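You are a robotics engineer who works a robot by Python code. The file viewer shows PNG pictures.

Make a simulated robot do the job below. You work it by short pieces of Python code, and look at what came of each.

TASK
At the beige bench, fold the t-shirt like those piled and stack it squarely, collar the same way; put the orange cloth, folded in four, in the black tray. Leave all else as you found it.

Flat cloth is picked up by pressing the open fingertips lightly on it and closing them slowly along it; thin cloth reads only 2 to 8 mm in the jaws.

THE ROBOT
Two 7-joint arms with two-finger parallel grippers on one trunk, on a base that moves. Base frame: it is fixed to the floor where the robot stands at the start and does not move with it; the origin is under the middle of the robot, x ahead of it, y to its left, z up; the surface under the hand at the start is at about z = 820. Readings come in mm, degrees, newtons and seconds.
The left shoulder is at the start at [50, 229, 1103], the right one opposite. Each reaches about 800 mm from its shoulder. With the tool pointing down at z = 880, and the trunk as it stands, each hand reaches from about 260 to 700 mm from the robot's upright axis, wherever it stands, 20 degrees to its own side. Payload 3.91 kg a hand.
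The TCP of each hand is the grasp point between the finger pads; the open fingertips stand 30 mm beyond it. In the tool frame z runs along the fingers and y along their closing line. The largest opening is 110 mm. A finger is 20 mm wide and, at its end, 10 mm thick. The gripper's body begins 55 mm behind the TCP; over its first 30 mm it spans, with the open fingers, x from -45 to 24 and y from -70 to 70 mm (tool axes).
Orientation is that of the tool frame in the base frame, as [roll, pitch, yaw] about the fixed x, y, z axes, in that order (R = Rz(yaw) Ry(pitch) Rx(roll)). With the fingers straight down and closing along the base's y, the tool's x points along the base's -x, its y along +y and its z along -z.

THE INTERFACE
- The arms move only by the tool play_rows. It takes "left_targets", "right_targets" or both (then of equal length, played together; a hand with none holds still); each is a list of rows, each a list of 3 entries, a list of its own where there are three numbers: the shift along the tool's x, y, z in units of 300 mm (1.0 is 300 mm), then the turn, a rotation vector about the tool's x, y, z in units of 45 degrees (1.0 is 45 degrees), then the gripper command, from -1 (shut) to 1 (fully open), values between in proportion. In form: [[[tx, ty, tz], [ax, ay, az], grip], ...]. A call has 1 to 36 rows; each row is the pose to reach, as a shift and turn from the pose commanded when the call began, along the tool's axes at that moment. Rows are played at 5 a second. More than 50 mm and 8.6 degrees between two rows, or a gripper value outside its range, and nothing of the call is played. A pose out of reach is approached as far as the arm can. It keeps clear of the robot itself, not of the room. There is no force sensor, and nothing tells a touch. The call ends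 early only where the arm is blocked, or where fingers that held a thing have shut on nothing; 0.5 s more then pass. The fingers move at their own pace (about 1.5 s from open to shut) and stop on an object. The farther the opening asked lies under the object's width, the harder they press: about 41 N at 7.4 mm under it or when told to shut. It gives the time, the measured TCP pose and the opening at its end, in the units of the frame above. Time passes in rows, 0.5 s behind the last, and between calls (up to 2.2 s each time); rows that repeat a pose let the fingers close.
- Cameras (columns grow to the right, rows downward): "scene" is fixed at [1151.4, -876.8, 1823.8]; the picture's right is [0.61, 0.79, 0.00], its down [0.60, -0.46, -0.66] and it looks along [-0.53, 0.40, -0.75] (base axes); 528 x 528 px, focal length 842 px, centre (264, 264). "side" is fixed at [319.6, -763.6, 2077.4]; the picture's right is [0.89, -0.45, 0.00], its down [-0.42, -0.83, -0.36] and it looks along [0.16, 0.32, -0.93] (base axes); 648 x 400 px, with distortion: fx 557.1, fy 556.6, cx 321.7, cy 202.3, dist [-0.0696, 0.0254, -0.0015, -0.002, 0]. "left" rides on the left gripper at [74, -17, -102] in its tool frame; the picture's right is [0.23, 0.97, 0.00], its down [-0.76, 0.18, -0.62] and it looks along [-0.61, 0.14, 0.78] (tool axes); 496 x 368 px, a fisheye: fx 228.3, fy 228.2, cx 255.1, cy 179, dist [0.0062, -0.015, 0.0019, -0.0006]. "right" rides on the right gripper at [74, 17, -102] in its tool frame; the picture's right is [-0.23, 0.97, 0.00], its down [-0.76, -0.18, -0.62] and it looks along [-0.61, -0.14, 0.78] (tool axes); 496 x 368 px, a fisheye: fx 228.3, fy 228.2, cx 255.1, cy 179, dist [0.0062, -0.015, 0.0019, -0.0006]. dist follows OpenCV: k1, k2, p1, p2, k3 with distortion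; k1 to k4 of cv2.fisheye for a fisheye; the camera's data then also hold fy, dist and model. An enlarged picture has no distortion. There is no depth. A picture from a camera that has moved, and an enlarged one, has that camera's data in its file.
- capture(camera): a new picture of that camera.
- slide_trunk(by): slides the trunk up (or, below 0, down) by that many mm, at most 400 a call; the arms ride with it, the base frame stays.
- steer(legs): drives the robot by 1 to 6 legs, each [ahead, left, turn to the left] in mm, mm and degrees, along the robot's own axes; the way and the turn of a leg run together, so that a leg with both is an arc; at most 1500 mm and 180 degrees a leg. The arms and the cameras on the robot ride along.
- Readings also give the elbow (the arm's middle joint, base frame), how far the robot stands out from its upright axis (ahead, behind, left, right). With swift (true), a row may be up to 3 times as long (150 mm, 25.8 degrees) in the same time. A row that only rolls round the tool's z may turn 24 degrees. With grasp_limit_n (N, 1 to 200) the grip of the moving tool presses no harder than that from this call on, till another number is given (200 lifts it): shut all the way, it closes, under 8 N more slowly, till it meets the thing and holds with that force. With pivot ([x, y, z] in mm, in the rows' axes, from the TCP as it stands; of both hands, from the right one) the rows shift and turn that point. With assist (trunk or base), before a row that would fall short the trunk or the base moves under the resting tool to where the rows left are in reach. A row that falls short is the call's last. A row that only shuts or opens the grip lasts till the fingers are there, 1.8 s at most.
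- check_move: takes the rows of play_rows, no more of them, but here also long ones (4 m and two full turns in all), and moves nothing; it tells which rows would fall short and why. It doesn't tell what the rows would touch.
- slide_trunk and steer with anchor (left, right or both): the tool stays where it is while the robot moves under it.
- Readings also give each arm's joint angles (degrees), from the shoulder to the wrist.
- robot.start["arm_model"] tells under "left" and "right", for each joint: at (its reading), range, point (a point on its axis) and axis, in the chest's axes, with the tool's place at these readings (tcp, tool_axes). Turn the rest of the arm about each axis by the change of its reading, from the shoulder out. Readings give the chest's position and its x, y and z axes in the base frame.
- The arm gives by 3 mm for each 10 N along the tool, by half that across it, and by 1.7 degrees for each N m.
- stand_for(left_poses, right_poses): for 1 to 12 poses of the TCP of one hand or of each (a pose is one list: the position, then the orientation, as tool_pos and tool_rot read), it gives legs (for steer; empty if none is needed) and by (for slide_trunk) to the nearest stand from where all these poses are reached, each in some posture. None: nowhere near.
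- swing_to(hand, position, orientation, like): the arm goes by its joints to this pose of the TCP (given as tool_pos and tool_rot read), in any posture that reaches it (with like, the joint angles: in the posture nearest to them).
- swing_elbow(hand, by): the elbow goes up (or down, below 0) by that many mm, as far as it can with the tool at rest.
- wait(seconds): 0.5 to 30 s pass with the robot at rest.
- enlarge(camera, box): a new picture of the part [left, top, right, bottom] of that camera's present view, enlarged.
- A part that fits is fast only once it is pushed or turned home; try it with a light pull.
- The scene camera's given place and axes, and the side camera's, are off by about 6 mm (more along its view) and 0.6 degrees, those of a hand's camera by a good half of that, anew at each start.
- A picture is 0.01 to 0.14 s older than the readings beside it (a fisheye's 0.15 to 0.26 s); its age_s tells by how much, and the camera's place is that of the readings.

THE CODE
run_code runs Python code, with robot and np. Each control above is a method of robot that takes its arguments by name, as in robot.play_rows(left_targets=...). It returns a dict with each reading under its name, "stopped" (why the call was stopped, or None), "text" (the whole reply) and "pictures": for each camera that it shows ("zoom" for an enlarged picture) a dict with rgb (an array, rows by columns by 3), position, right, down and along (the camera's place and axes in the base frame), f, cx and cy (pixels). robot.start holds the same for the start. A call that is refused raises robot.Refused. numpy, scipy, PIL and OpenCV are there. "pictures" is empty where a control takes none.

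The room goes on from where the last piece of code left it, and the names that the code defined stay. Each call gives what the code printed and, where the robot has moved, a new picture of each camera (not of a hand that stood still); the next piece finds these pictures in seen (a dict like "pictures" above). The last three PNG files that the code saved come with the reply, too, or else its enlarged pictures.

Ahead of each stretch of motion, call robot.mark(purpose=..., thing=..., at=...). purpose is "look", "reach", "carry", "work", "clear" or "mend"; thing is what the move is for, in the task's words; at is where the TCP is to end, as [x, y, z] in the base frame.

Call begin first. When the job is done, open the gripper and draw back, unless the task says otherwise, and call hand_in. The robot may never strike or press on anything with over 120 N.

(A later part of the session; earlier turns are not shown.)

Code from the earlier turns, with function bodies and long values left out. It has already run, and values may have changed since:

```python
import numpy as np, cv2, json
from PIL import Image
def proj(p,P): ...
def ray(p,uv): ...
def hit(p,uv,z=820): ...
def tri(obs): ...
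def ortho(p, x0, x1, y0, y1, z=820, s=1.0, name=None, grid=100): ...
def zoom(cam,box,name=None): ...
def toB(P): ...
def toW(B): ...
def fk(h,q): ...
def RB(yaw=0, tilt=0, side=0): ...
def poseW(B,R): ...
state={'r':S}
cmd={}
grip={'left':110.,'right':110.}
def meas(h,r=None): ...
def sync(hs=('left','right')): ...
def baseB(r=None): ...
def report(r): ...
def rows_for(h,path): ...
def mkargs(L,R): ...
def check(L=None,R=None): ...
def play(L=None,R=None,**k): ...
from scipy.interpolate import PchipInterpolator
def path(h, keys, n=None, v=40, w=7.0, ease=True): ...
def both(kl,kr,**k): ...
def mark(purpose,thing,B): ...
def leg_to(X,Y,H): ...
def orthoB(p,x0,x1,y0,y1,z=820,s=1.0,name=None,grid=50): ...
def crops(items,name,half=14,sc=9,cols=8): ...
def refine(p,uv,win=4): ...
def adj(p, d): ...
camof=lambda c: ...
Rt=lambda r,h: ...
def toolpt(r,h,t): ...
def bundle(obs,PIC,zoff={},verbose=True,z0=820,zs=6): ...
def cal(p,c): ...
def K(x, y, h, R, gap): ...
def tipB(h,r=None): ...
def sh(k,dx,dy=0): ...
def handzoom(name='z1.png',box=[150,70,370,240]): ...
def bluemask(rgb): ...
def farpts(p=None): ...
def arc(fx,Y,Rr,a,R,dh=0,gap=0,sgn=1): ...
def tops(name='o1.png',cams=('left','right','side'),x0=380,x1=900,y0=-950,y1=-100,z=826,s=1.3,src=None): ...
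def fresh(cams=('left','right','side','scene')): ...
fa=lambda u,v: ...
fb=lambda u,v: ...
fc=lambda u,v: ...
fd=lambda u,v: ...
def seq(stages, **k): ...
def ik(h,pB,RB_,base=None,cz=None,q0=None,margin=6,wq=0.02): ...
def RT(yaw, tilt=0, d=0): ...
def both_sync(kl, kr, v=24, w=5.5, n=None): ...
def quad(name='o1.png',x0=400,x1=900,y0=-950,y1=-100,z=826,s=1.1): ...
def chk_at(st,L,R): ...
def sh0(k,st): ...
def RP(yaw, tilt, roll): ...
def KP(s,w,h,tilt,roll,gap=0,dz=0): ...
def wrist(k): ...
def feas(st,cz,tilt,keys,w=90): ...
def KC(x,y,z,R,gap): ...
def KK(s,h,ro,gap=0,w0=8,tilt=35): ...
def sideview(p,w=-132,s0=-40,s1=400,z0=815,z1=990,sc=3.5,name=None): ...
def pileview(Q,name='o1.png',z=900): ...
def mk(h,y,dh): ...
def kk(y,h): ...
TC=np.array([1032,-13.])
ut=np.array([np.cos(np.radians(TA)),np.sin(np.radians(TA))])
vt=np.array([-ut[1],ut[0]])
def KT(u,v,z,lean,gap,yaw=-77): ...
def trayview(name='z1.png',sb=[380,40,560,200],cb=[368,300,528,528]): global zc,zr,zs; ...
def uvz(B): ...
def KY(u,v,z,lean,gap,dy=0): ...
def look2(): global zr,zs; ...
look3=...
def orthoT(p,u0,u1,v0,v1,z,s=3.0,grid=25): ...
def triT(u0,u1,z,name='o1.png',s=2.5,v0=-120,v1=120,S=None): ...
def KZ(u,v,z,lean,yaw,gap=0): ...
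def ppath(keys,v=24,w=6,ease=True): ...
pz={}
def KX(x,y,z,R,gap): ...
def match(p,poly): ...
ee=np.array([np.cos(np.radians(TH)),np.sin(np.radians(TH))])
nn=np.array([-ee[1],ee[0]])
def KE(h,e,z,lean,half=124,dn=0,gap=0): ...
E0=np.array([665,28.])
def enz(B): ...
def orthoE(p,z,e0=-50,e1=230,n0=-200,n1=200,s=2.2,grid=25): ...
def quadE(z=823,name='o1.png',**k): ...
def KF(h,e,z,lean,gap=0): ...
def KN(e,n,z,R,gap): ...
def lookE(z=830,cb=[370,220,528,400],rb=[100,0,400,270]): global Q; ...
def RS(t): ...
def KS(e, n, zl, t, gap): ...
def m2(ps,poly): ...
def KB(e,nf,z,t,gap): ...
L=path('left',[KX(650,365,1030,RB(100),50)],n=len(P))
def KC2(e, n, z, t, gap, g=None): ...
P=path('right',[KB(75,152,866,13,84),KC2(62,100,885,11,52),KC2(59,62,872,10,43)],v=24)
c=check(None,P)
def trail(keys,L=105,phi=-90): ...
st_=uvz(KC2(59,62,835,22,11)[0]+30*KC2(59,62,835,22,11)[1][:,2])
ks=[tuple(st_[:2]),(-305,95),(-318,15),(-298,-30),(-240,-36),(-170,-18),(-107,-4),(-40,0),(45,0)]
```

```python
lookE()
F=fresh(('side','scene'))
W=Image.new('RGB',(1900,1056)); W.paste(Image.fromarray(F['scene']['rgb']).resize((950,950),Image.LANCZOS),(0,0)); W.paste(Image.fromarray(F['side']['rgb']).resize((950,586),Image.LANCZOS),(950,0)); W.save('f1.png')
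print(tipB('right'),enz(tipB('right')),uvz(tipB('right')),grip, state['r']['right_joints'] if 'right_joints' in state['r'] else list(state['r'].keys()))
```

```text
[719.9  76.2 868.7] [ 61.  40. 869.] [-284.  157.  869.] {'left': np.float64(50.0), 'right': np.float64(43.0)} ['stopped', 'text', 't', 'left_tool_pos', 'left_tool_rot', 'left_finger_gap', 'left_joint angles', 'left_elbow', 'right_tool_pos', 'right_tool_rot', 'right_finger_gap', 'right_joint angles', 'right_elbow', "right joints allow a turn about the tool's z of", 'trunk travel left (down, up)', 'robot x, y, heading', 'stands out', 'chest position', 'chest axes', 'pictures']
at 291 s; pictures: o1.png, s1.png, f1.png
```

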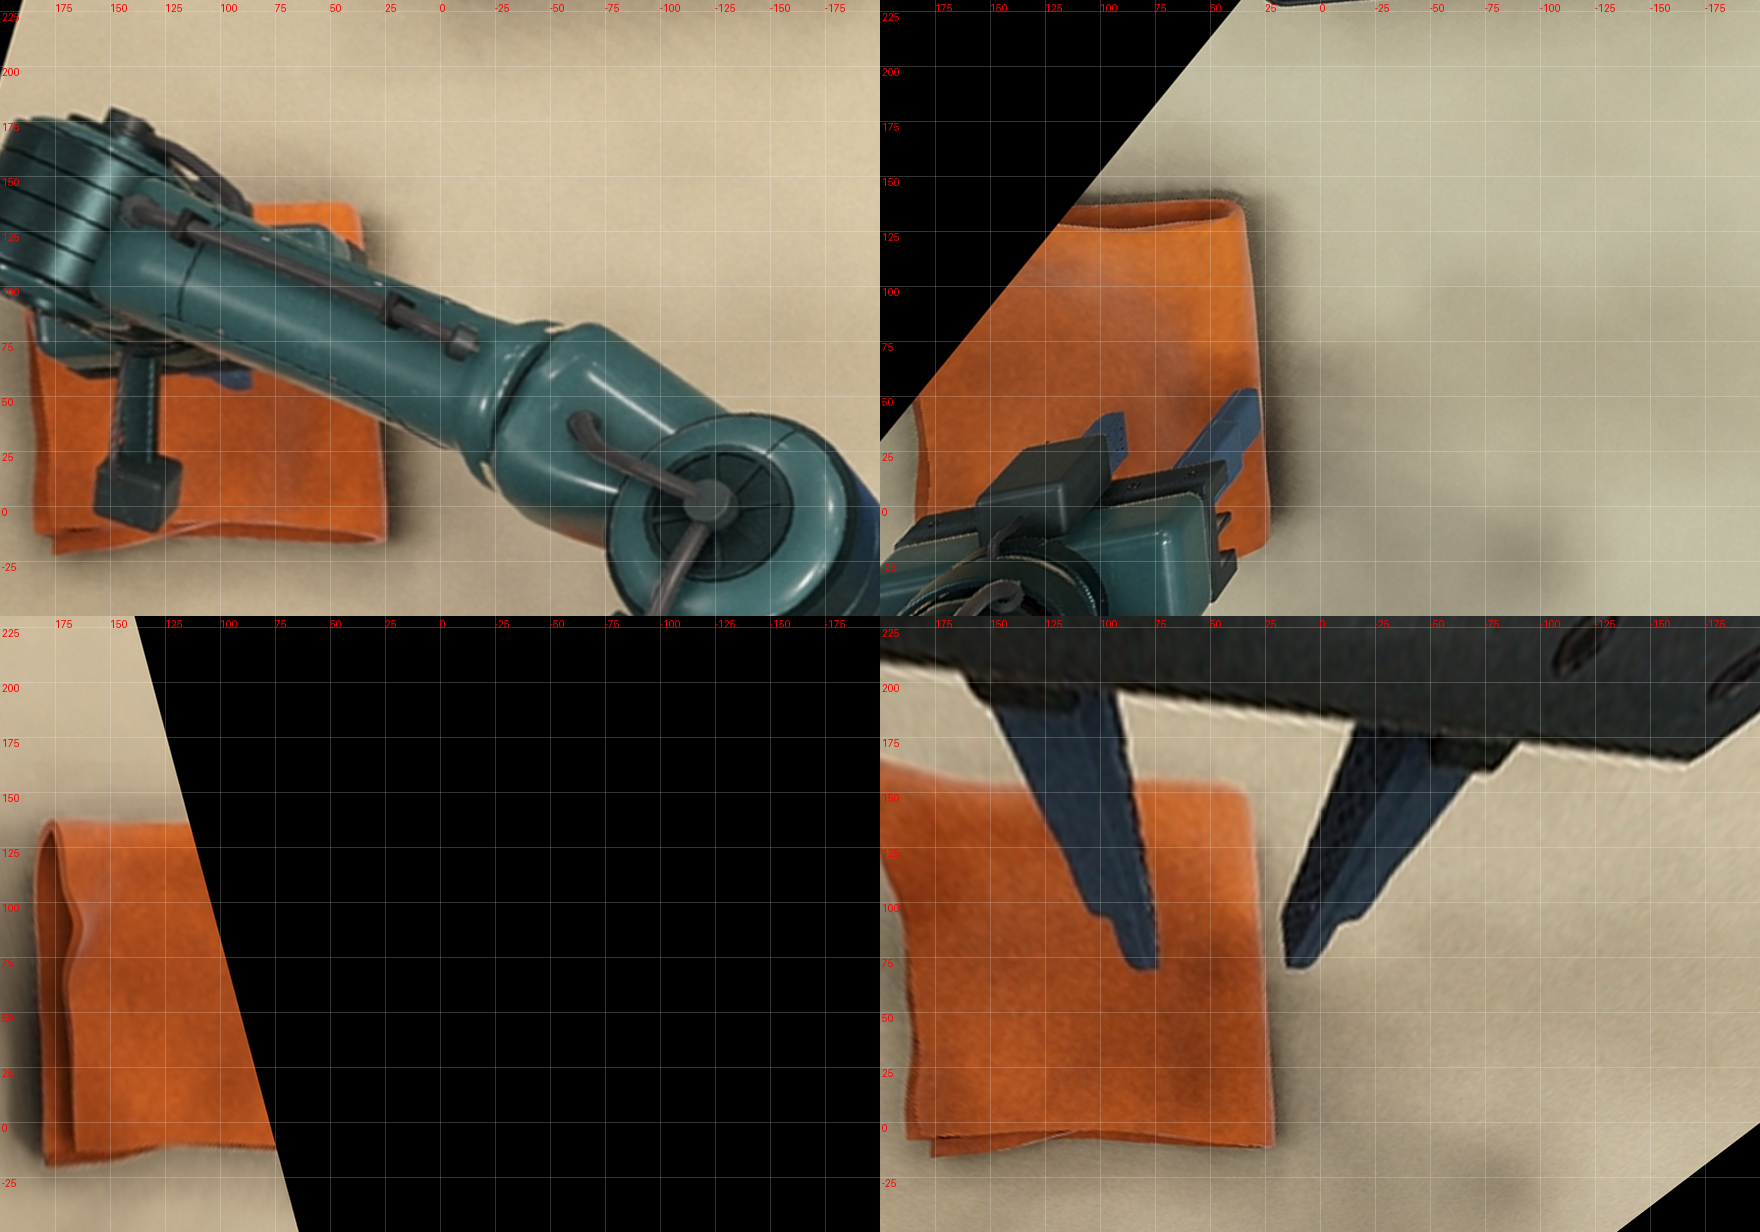

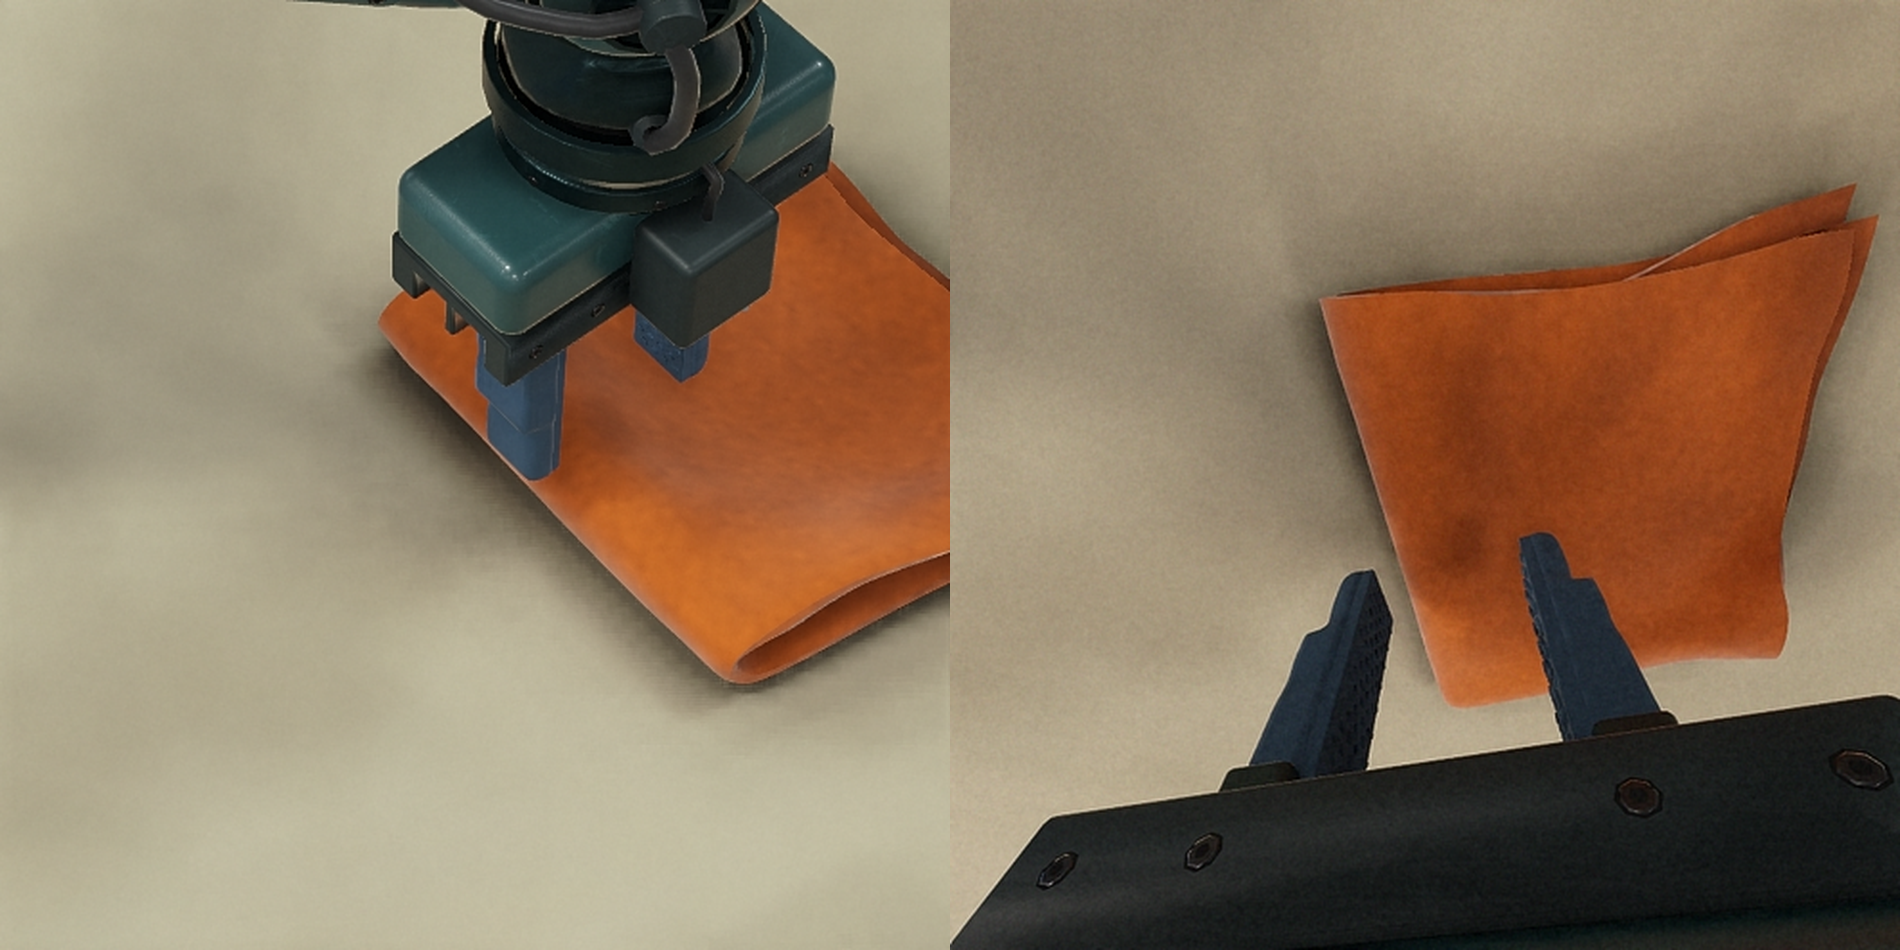

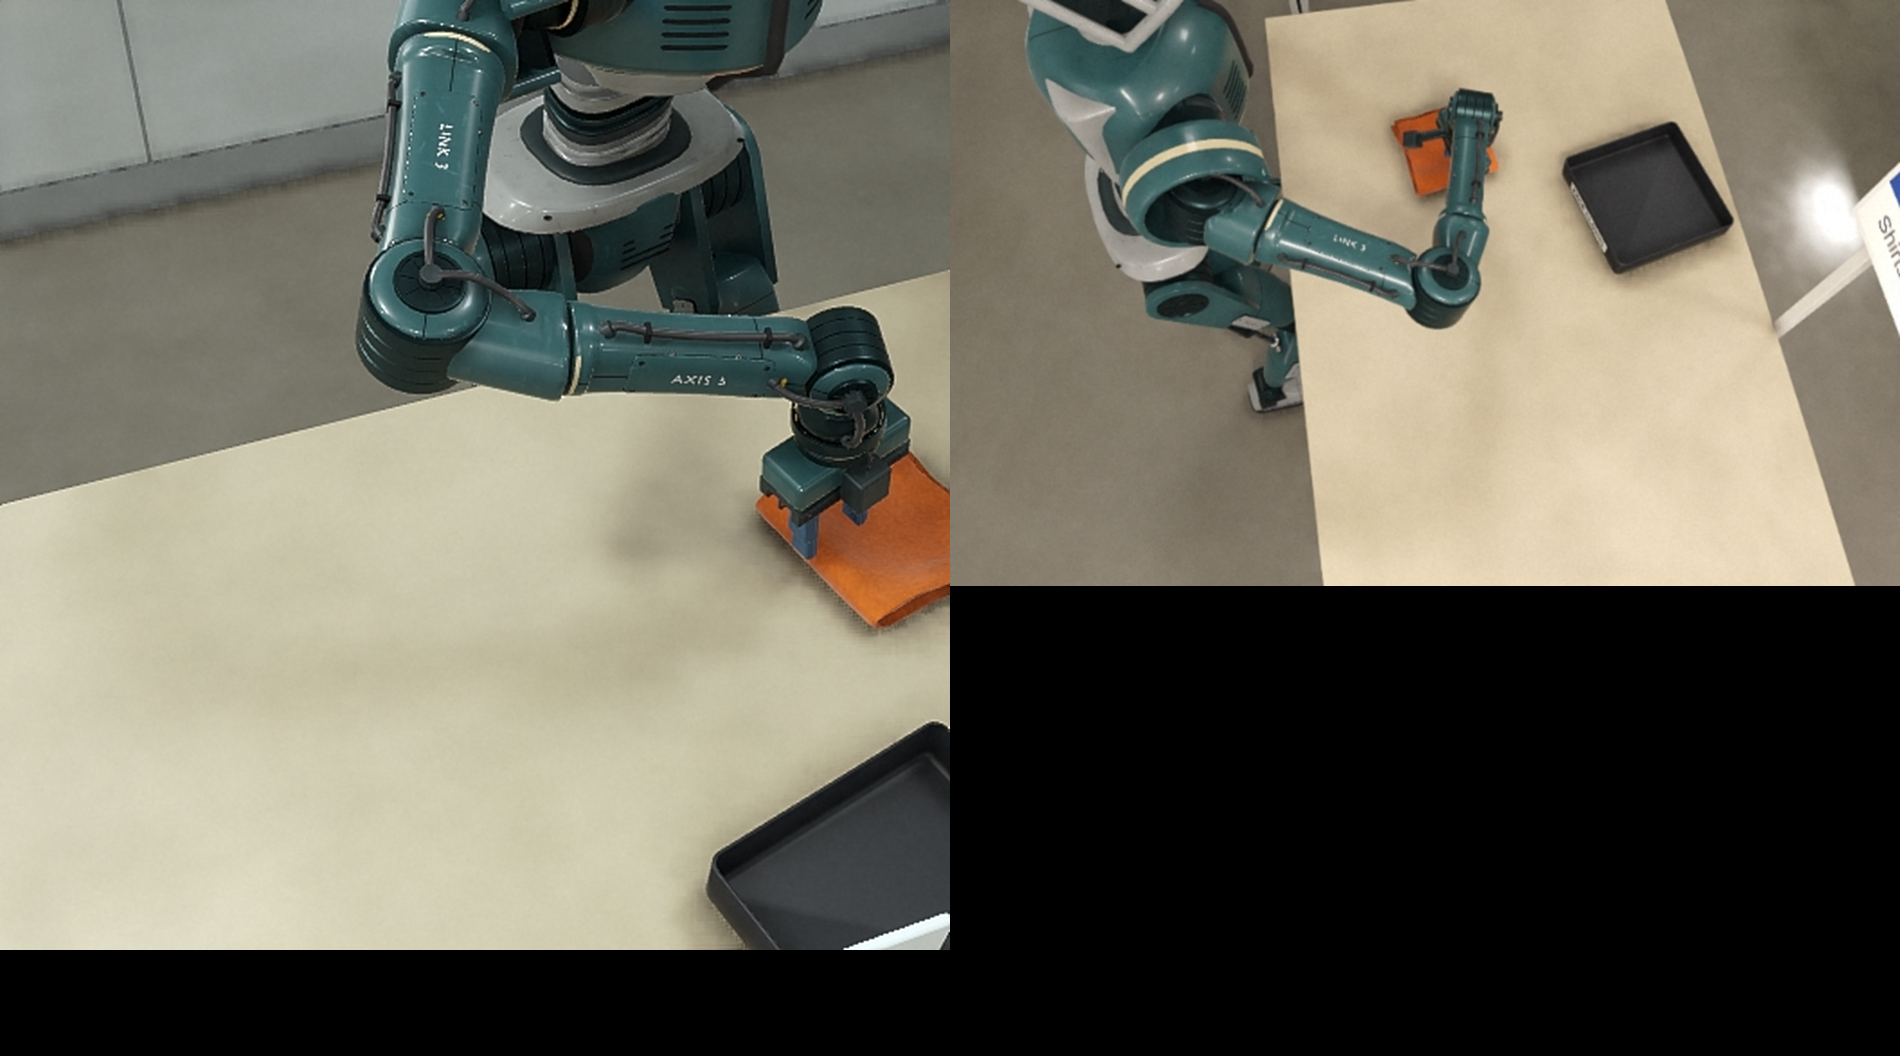

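```python
k=KC2(59,61,835,10,42)
mark('reach','orange cloth',k[0])
P=path('right',[k],n=5)
r=play(R=P)
print(enz(tipB('right')))
look3()
```

```text
t 292.0 stopped None base [260.7 100.9  12.5] chest z 1199.4
  left [ 648.8  364.6 1059.4] err [-1.2 -0.4 -0.6] [-0.1  0.2  0.1] gap 50.1 q [ 94.  44. -86. 107. -85.  96. -29.] elbow [ 445.  583. 1219.]
  right [721.1  70.9 862.5] err [ 0.3 -0.5  1.6] [ 0.1  0.  -0. ] gap 42.8 q [ 71.  40. -92.  99.  78. -69.  60.] elbow [ 629. -238. 1116.]
[ 61.  40. 833.]
at 292 s; pictures: scene, right, side, z1.png
```

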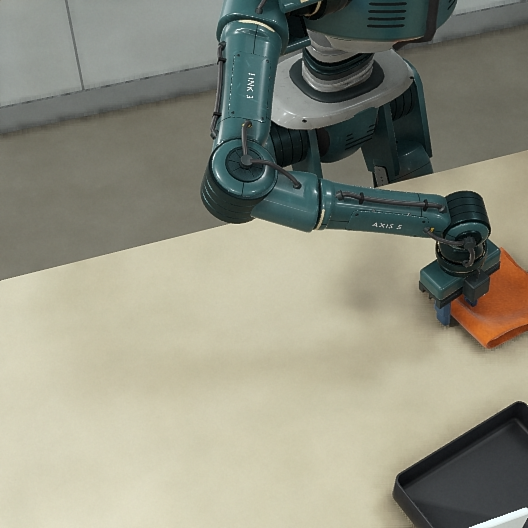

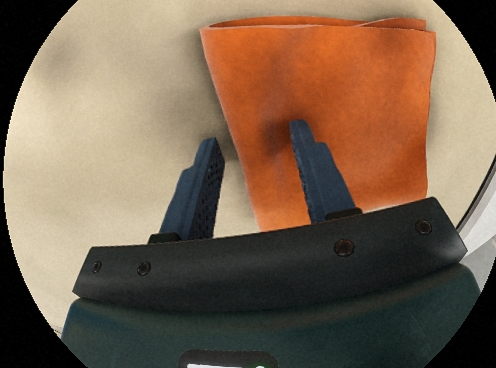

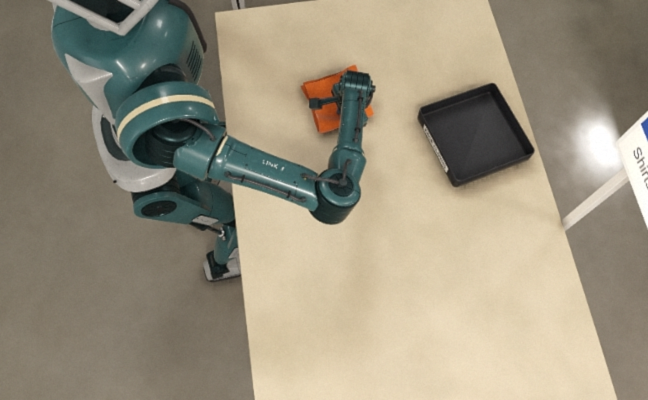

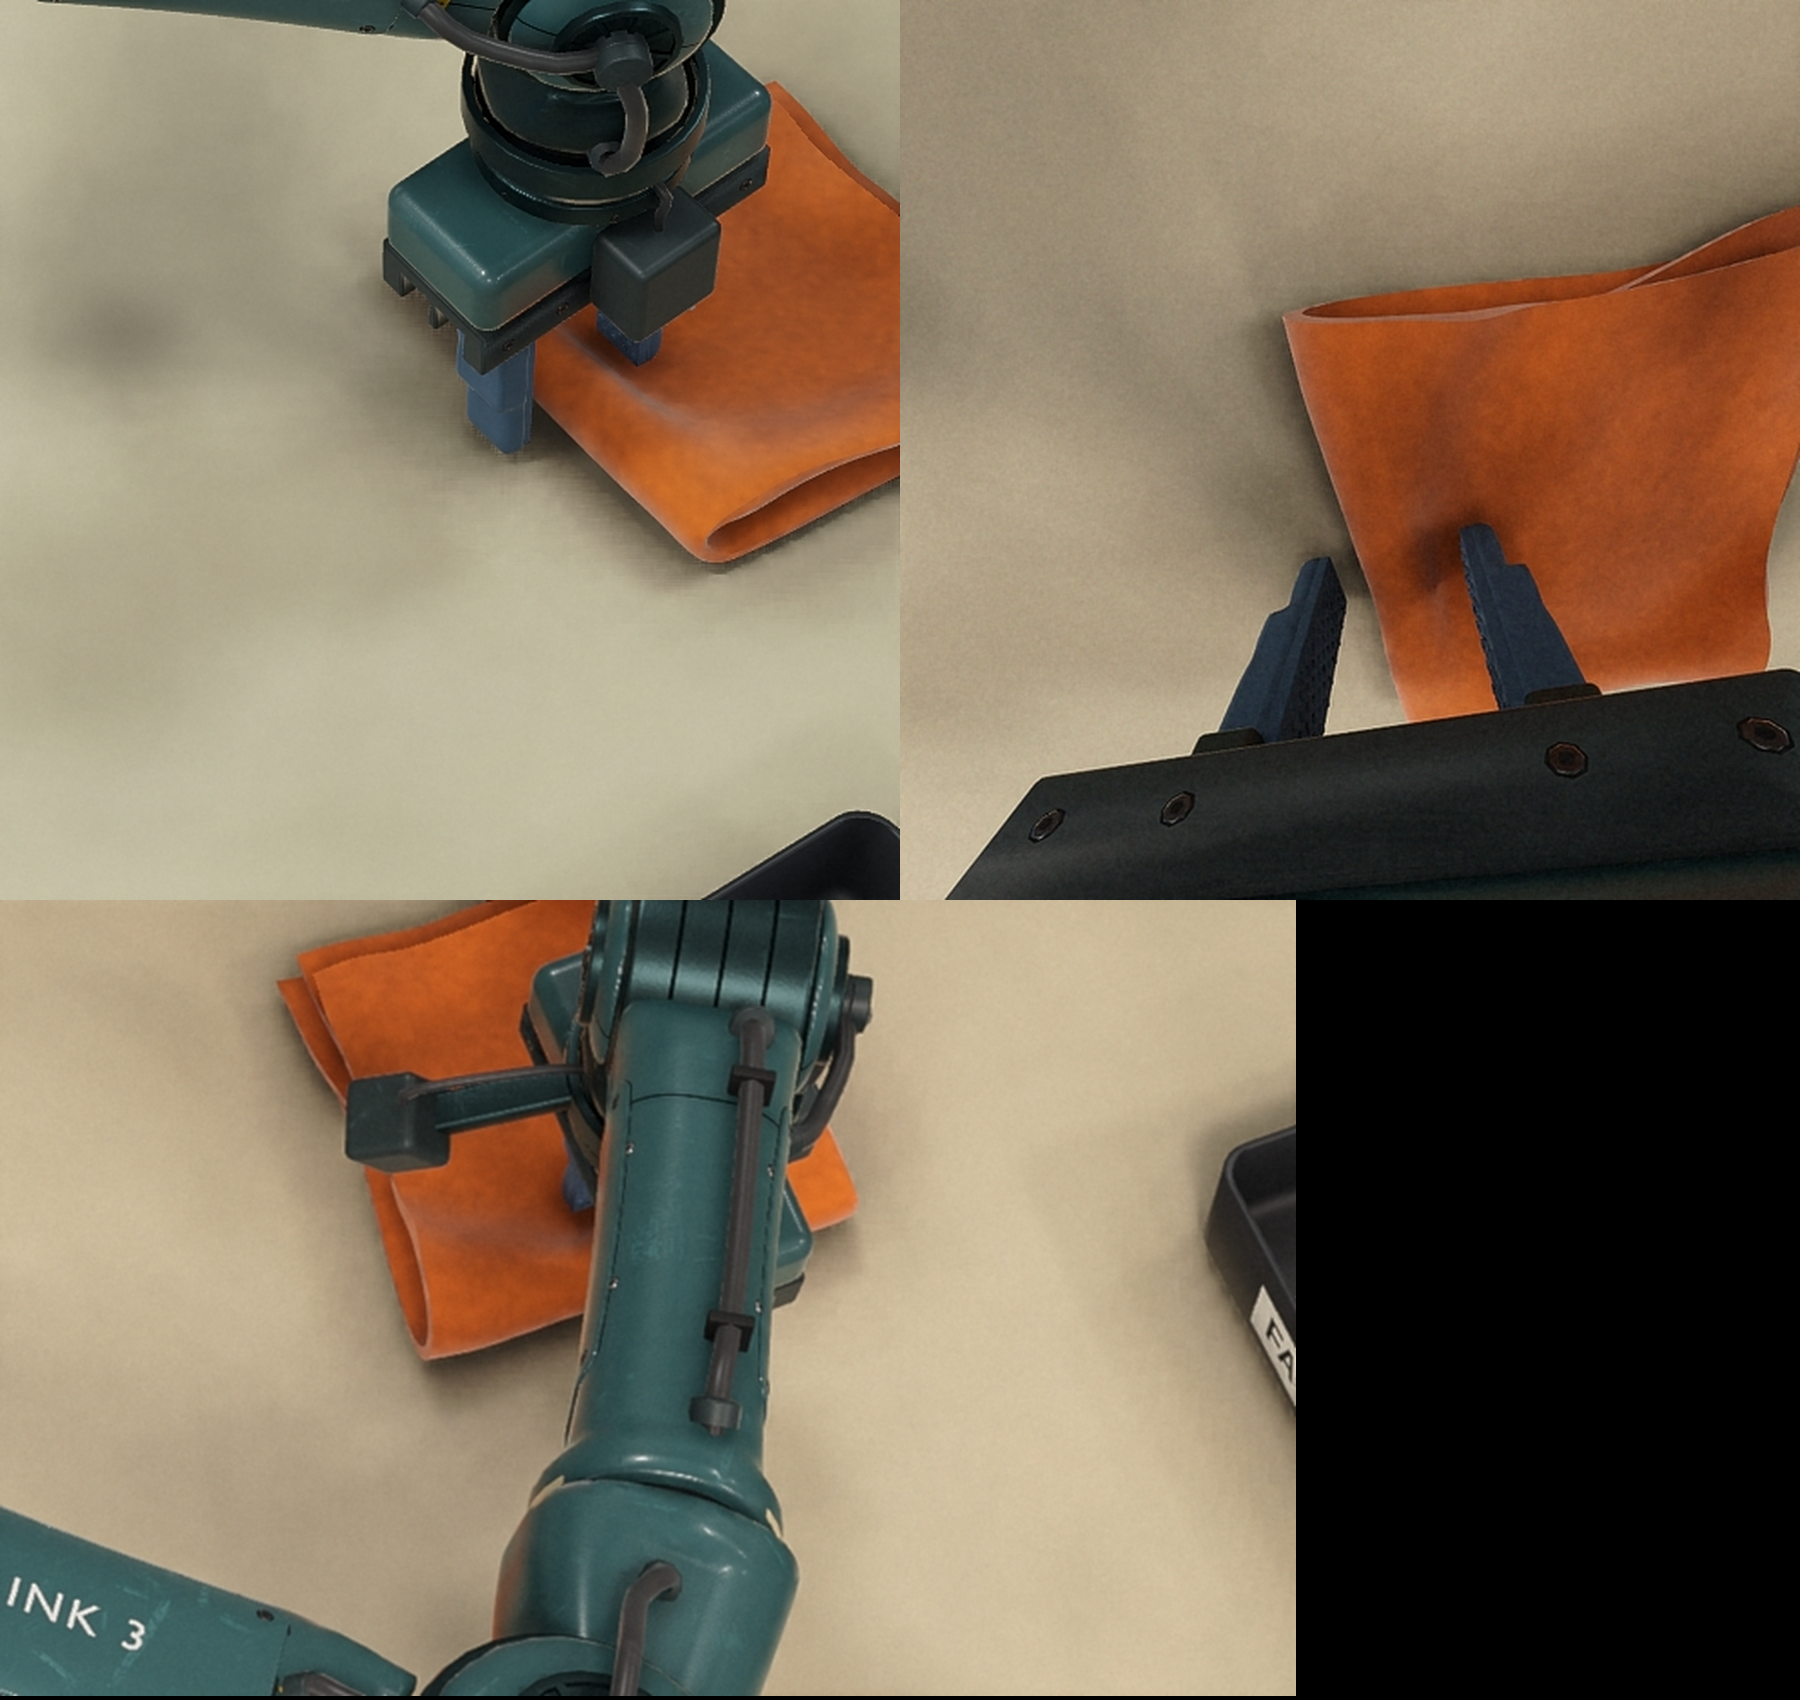

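```python
seq=[(38,10.5),(34,11.3),(30,12.5),(26,14),(22,15.7),(18,18),(14,20)]
P=[KC2(59,61,835,t,g) for g,t in seq]+[KC2(59,61,835.5,21.5,12,0),KC2(59,61,836,22,11,0),KC2(59,61,836,22,11,0),KC2(59,61,836,22,11,0)]
mark('reach','orange cloth',P[-1][0])
c=check(R=P)
if 'every row' in c['text']:
    r=play(R=P)
    print(enz(tipB('right')),uvz(tipB('right')))
    look3()
```

```text
every row is in reach
t 294.3 stopped None base [260.7 100.9  12.5] chest z 1199.3
  left [ 648.8  364.7 1059.4] err [-1.2 -0.3 -0.6] [-0.1  0.2  0.1] gap 50.1 q [ 94.  44. -86. 107. -85.  96. -29.] elbow [ 445.  583. 1219.]
  right [719.   80.1 863.6] err [ 0.4 -0.6  1.8] [ 0.  -0.2  0.1] gap 9.1 q [ 66.  43. -88.  99.  84. -61.  52.] elbow [ 616. -258. 1104.]
[ 60.  55. 836.] [-284.  172.  836.]
at 294 s; pictures: scene, right, side, z1.png
```

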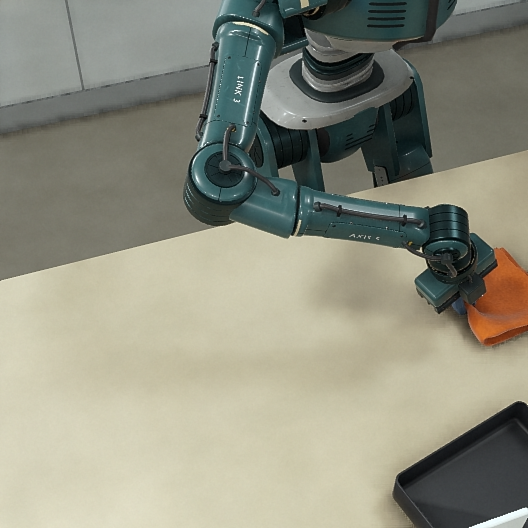

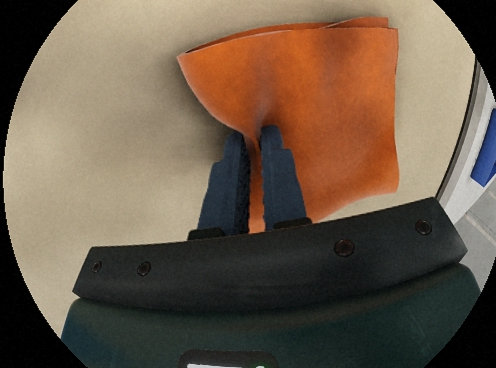

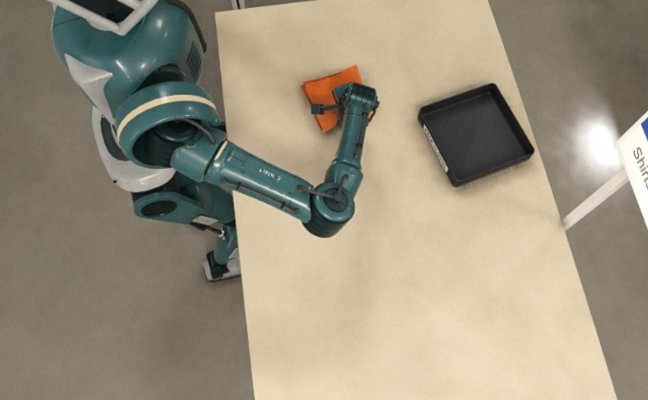

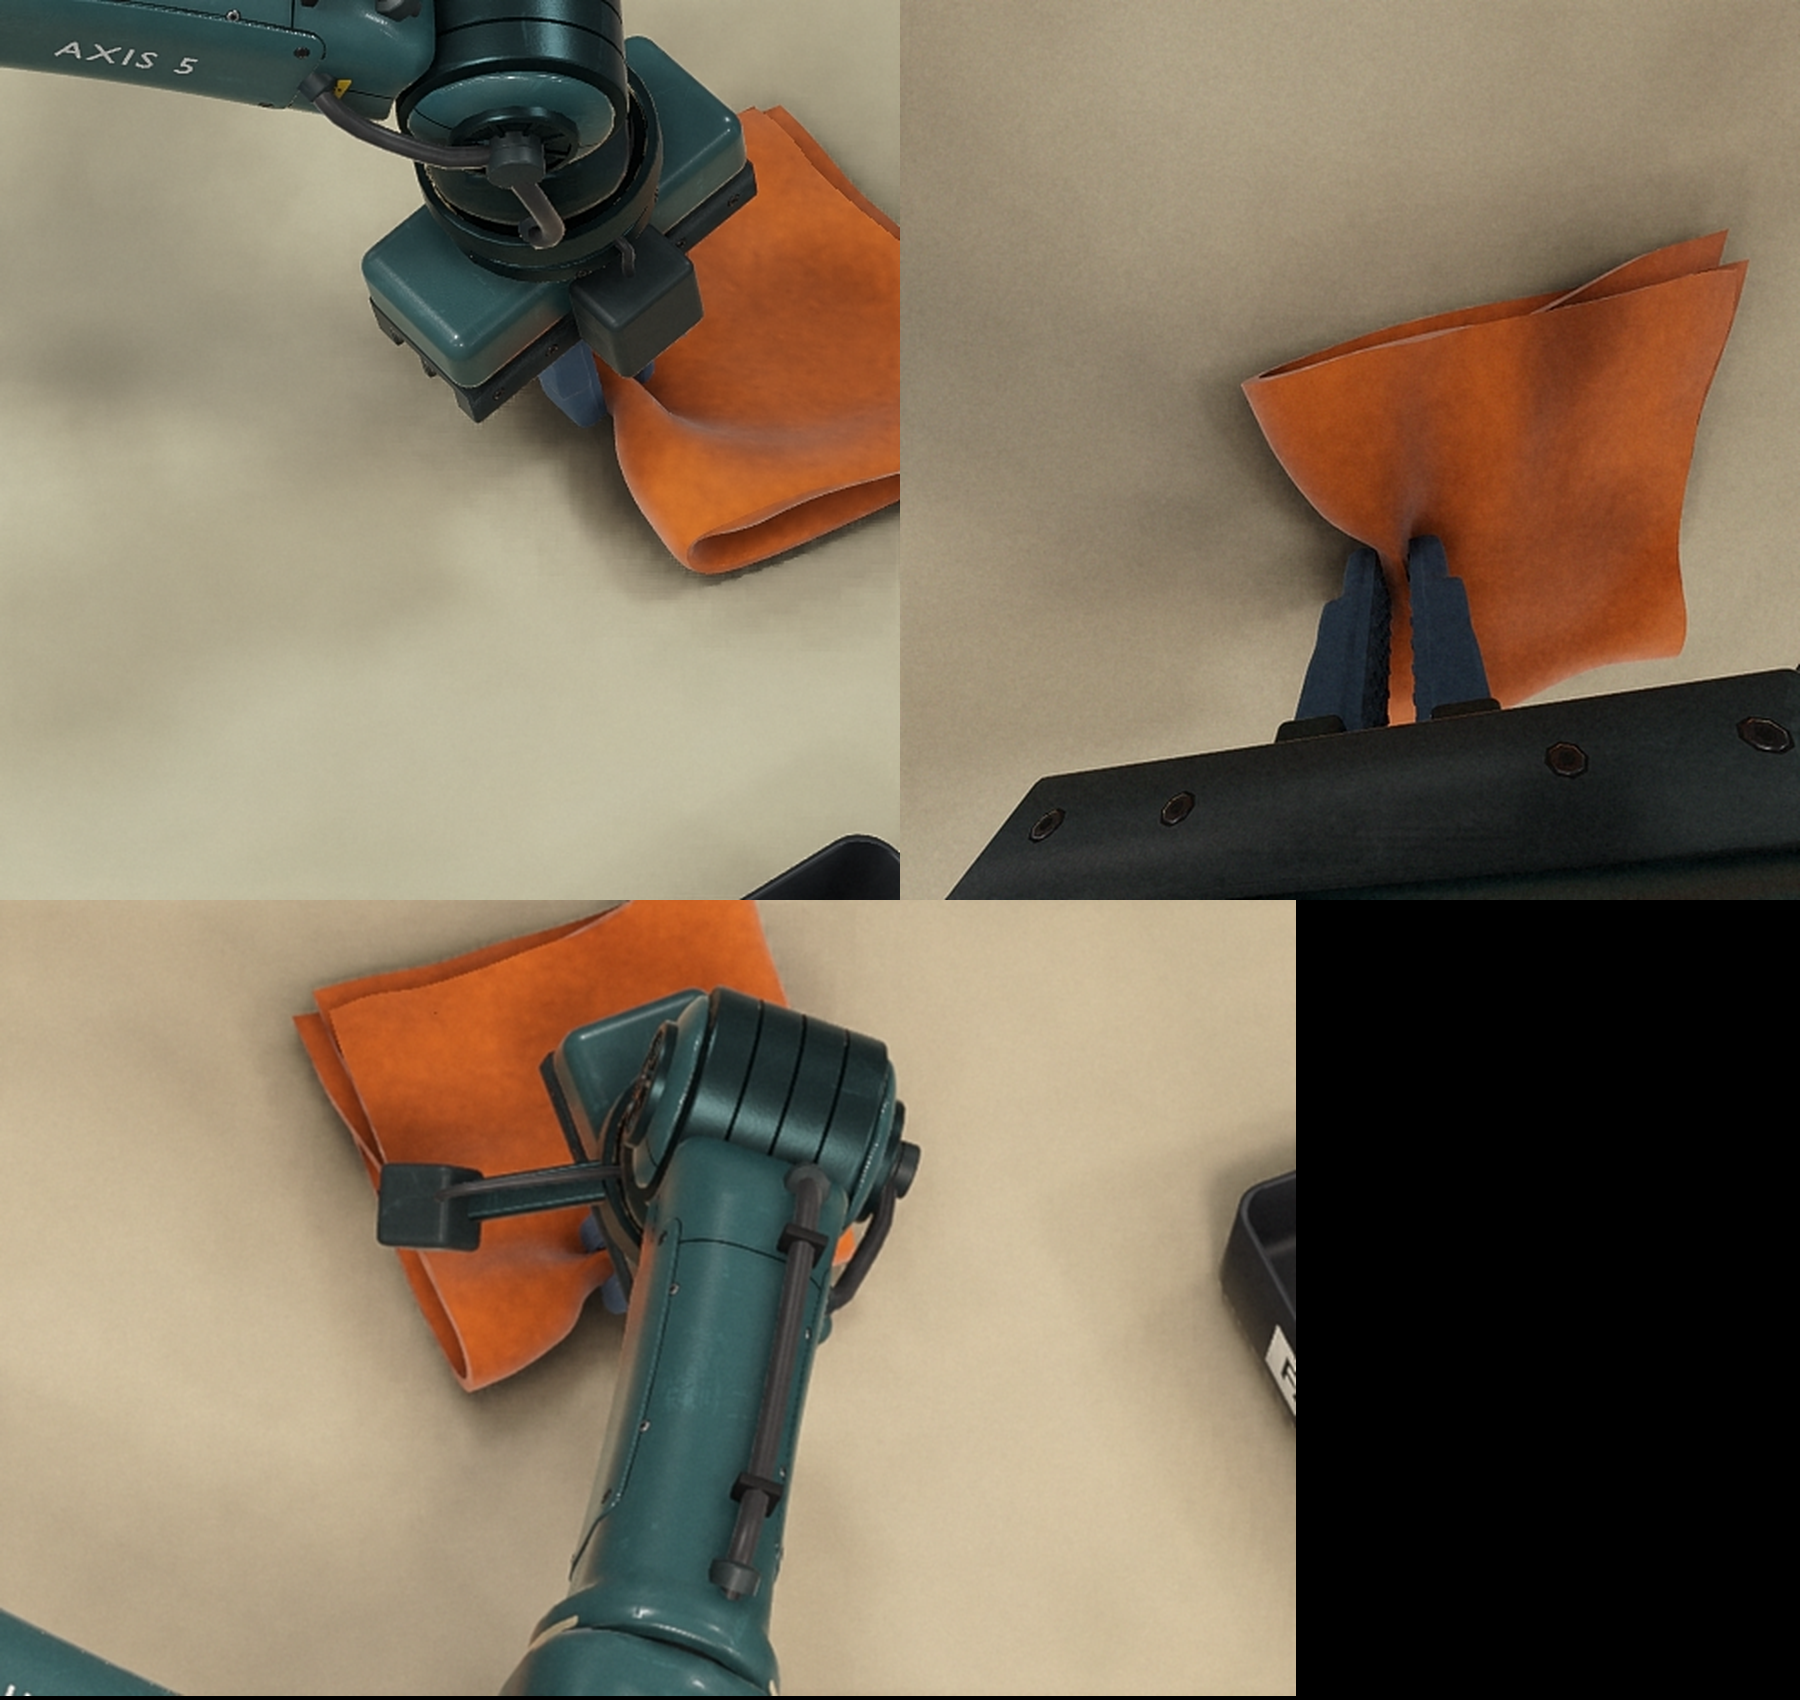

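```python
def KY(u,v,z,lean,yaw,gap=0):
    p=TC+u*ut+v*vt; R=RT(yaw,lean,yaw-90); return (np.array([p[0],p[1],z])-30*R[:,2],R,gap)
def ypath(keys,v=24,w=6,ease=True):
    V=np.array(keys,float)
    if V.shape[1]==5: V=np.c_[V,np.zeros(len(V))]
    d=np.maximum(np.maximum(np.linalg.norm(np.diff(V[:,:3],axis=0),axis=1)/v,np.linalg.norm(np.diff(V[:,3:5],axis=0),axis=1)/w),0.3)
    s=np.r_[0,np.cumsum(d)]; n=max(2,int(np.ceil(s[-1]*1.15))); t=np.linspace(0,1,n+1)
    if ease: t=0.6*t+0.4*(3*t**2-2*t**3)
    X=PchipInterpolator(s,V)(t*s[-1]); pz['last']=list(V[-1]); return [KY(*x) for x in X[1:]]
t0=cmd['right'][0]+30*cmd['right'][1][:,2]
u0=[(t0[:2]-TC)@ut,(t0[:2]-TC)@vt,t0[2]]; print(u0)
keys=[(*u0,-22,13),(-291,146,858,-25,10),(-305,95,868,-26,6),(-318,15,868,-26,14),(-298,-30,868,-25,34),(-240,-36,874,-22,60),(-205,-28,888,-18,74)]
print(trail([k[:2] for k in keys]))
P=ypath(keys,v=22,w=5.5); print(len(P))
c=check(R=P)
rest=[keys[-1],(-170,-18,903,-12,86),(-135,-9,909,-5,95),(-107,-4,909,0,100),(-60,0,905,12,103),(-15,0,892,26,103),(20,0,876,35,103),(45,0,860,43,103)]
c2=check(R=P[3::4]+[KY(*k) for k in rest])
```

```text
[np.float64(-284.2788330530628), np.float64(173.03238616176043), np.float64(833.9396637362125)]
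[-90.  -93.2 -98.  -98.2 -85.7 -56.9 -39.6]
22
every row is in reach
every row is in reach
at 294 s; pictures: scene, side
```

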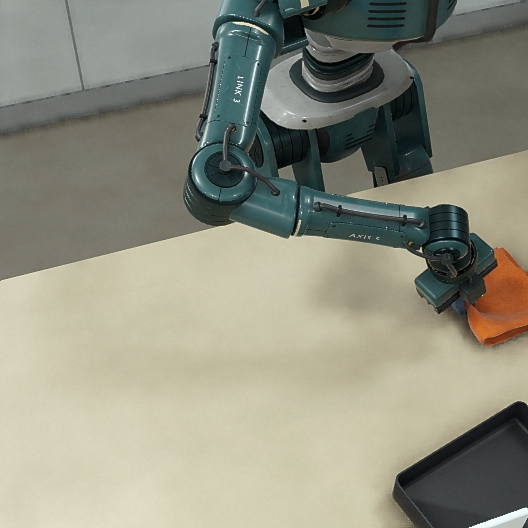

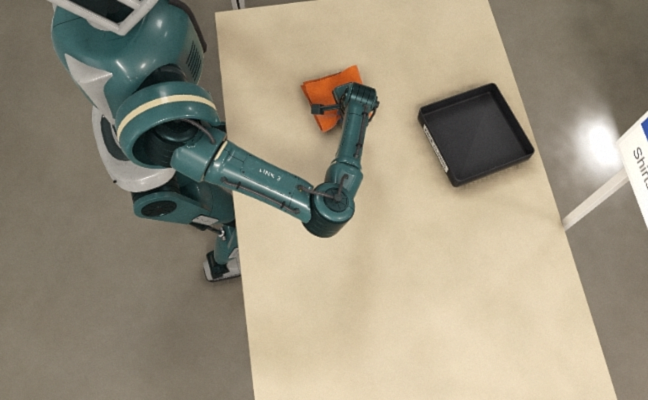

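```python
mark('carry','orange cloth',P[-1][0])
r=play(R=P)
print(uvz(tipB('right')))
look3()
```

```text
t 299.1 stopped None base [260.7 100.9  12.5] chest z 1198.9
  left [ 649.2  364.7 1059.2] err [-0.8 -0.3 -0.8] [-0.1  0.2  0.1] gap 50.1 q [ 95.  44. -86. 107. -85.  96. -29.] elbow [ 445.  583. 1219.]
  right [847.3 -89.6 917. ] err [-0.2 -0.6  0.5] [-0.   0.2 -0.1] gap 8.3 q [ 76.  40. -84.  57.  95. -95. -44.] elbow [ 637. -236. 1141.]
[-205.  -29.  889.]
at 299 s; pictures: scene, right, side, z1.png
```

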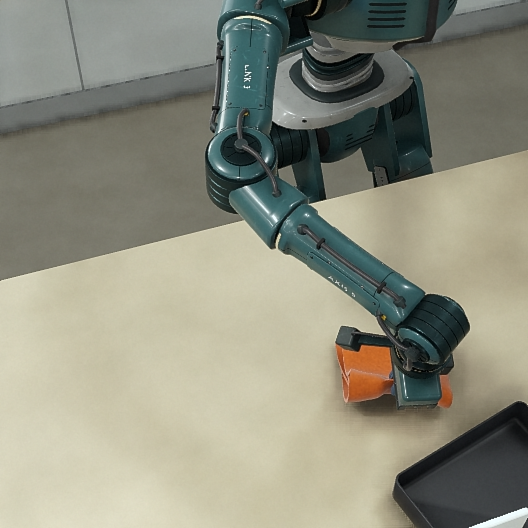

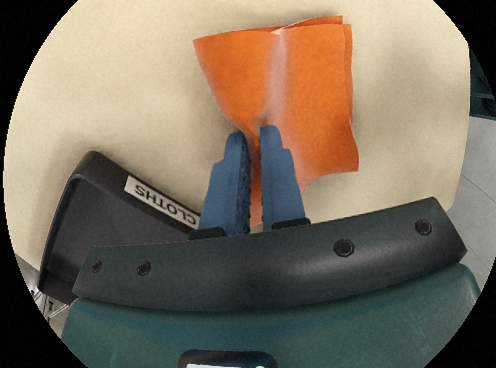

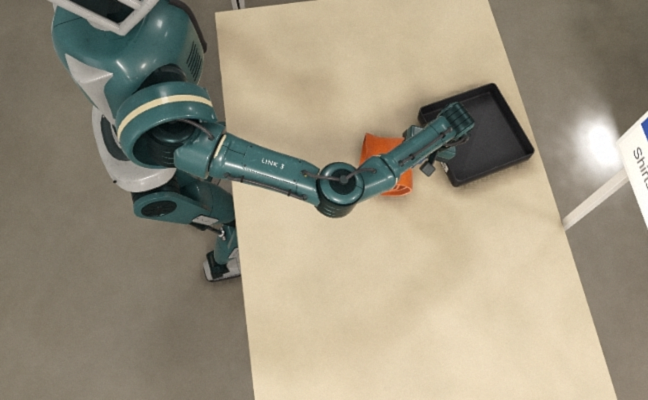

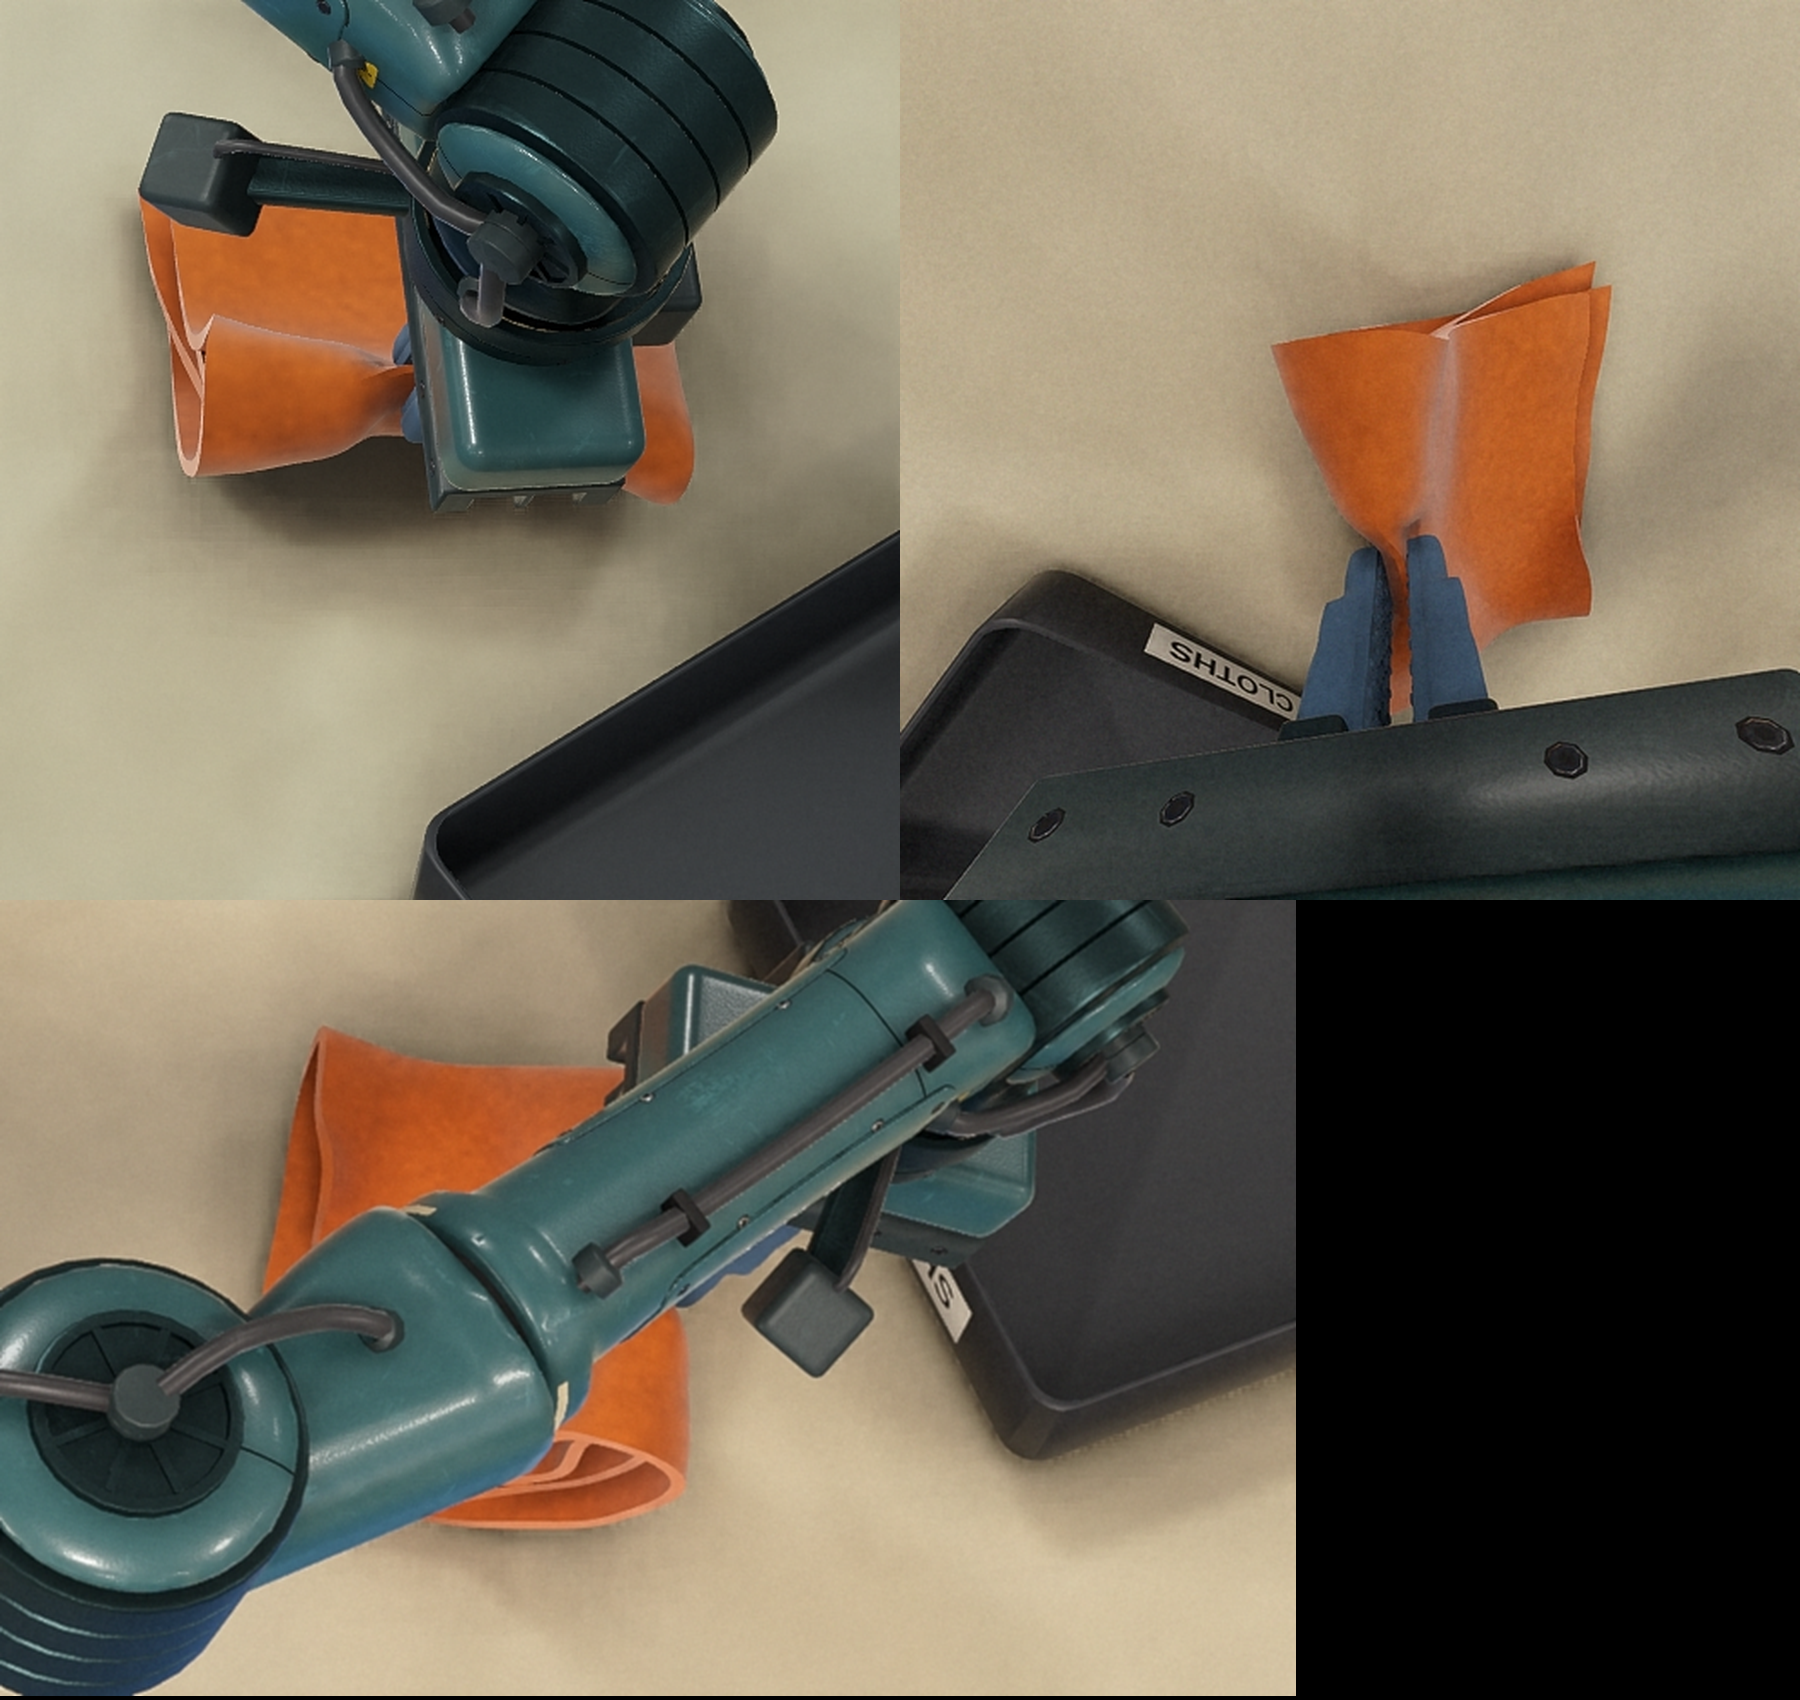

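```python
a=zoom('scene',[325,325,405,415]); b=zoom('side',[365,160,425,210]); c_=zoom('right',[180,0,370,130])
W=Image.new('RGB',(1800,1700)); W.paste(Image.fromarray(a['rgb']).resize((900,900),Image.LANCZOS),(0,0)); W.paste(Image.fromarray(c_['rgb']).resize((900,int(900*c_['rgb'].shape[0]/c_['rgb'].shape[1])),Image.LANCZOS),(900,0)); W.paste(Image.fromarray(b['rgb']).resize((1296,796),Image.LANCZOS),(0,900)); W.save('z2.png')
triT(-380,-100,825,v0=-150,v1=130)
```

```text
at 299 s; pictures: z2.png
```

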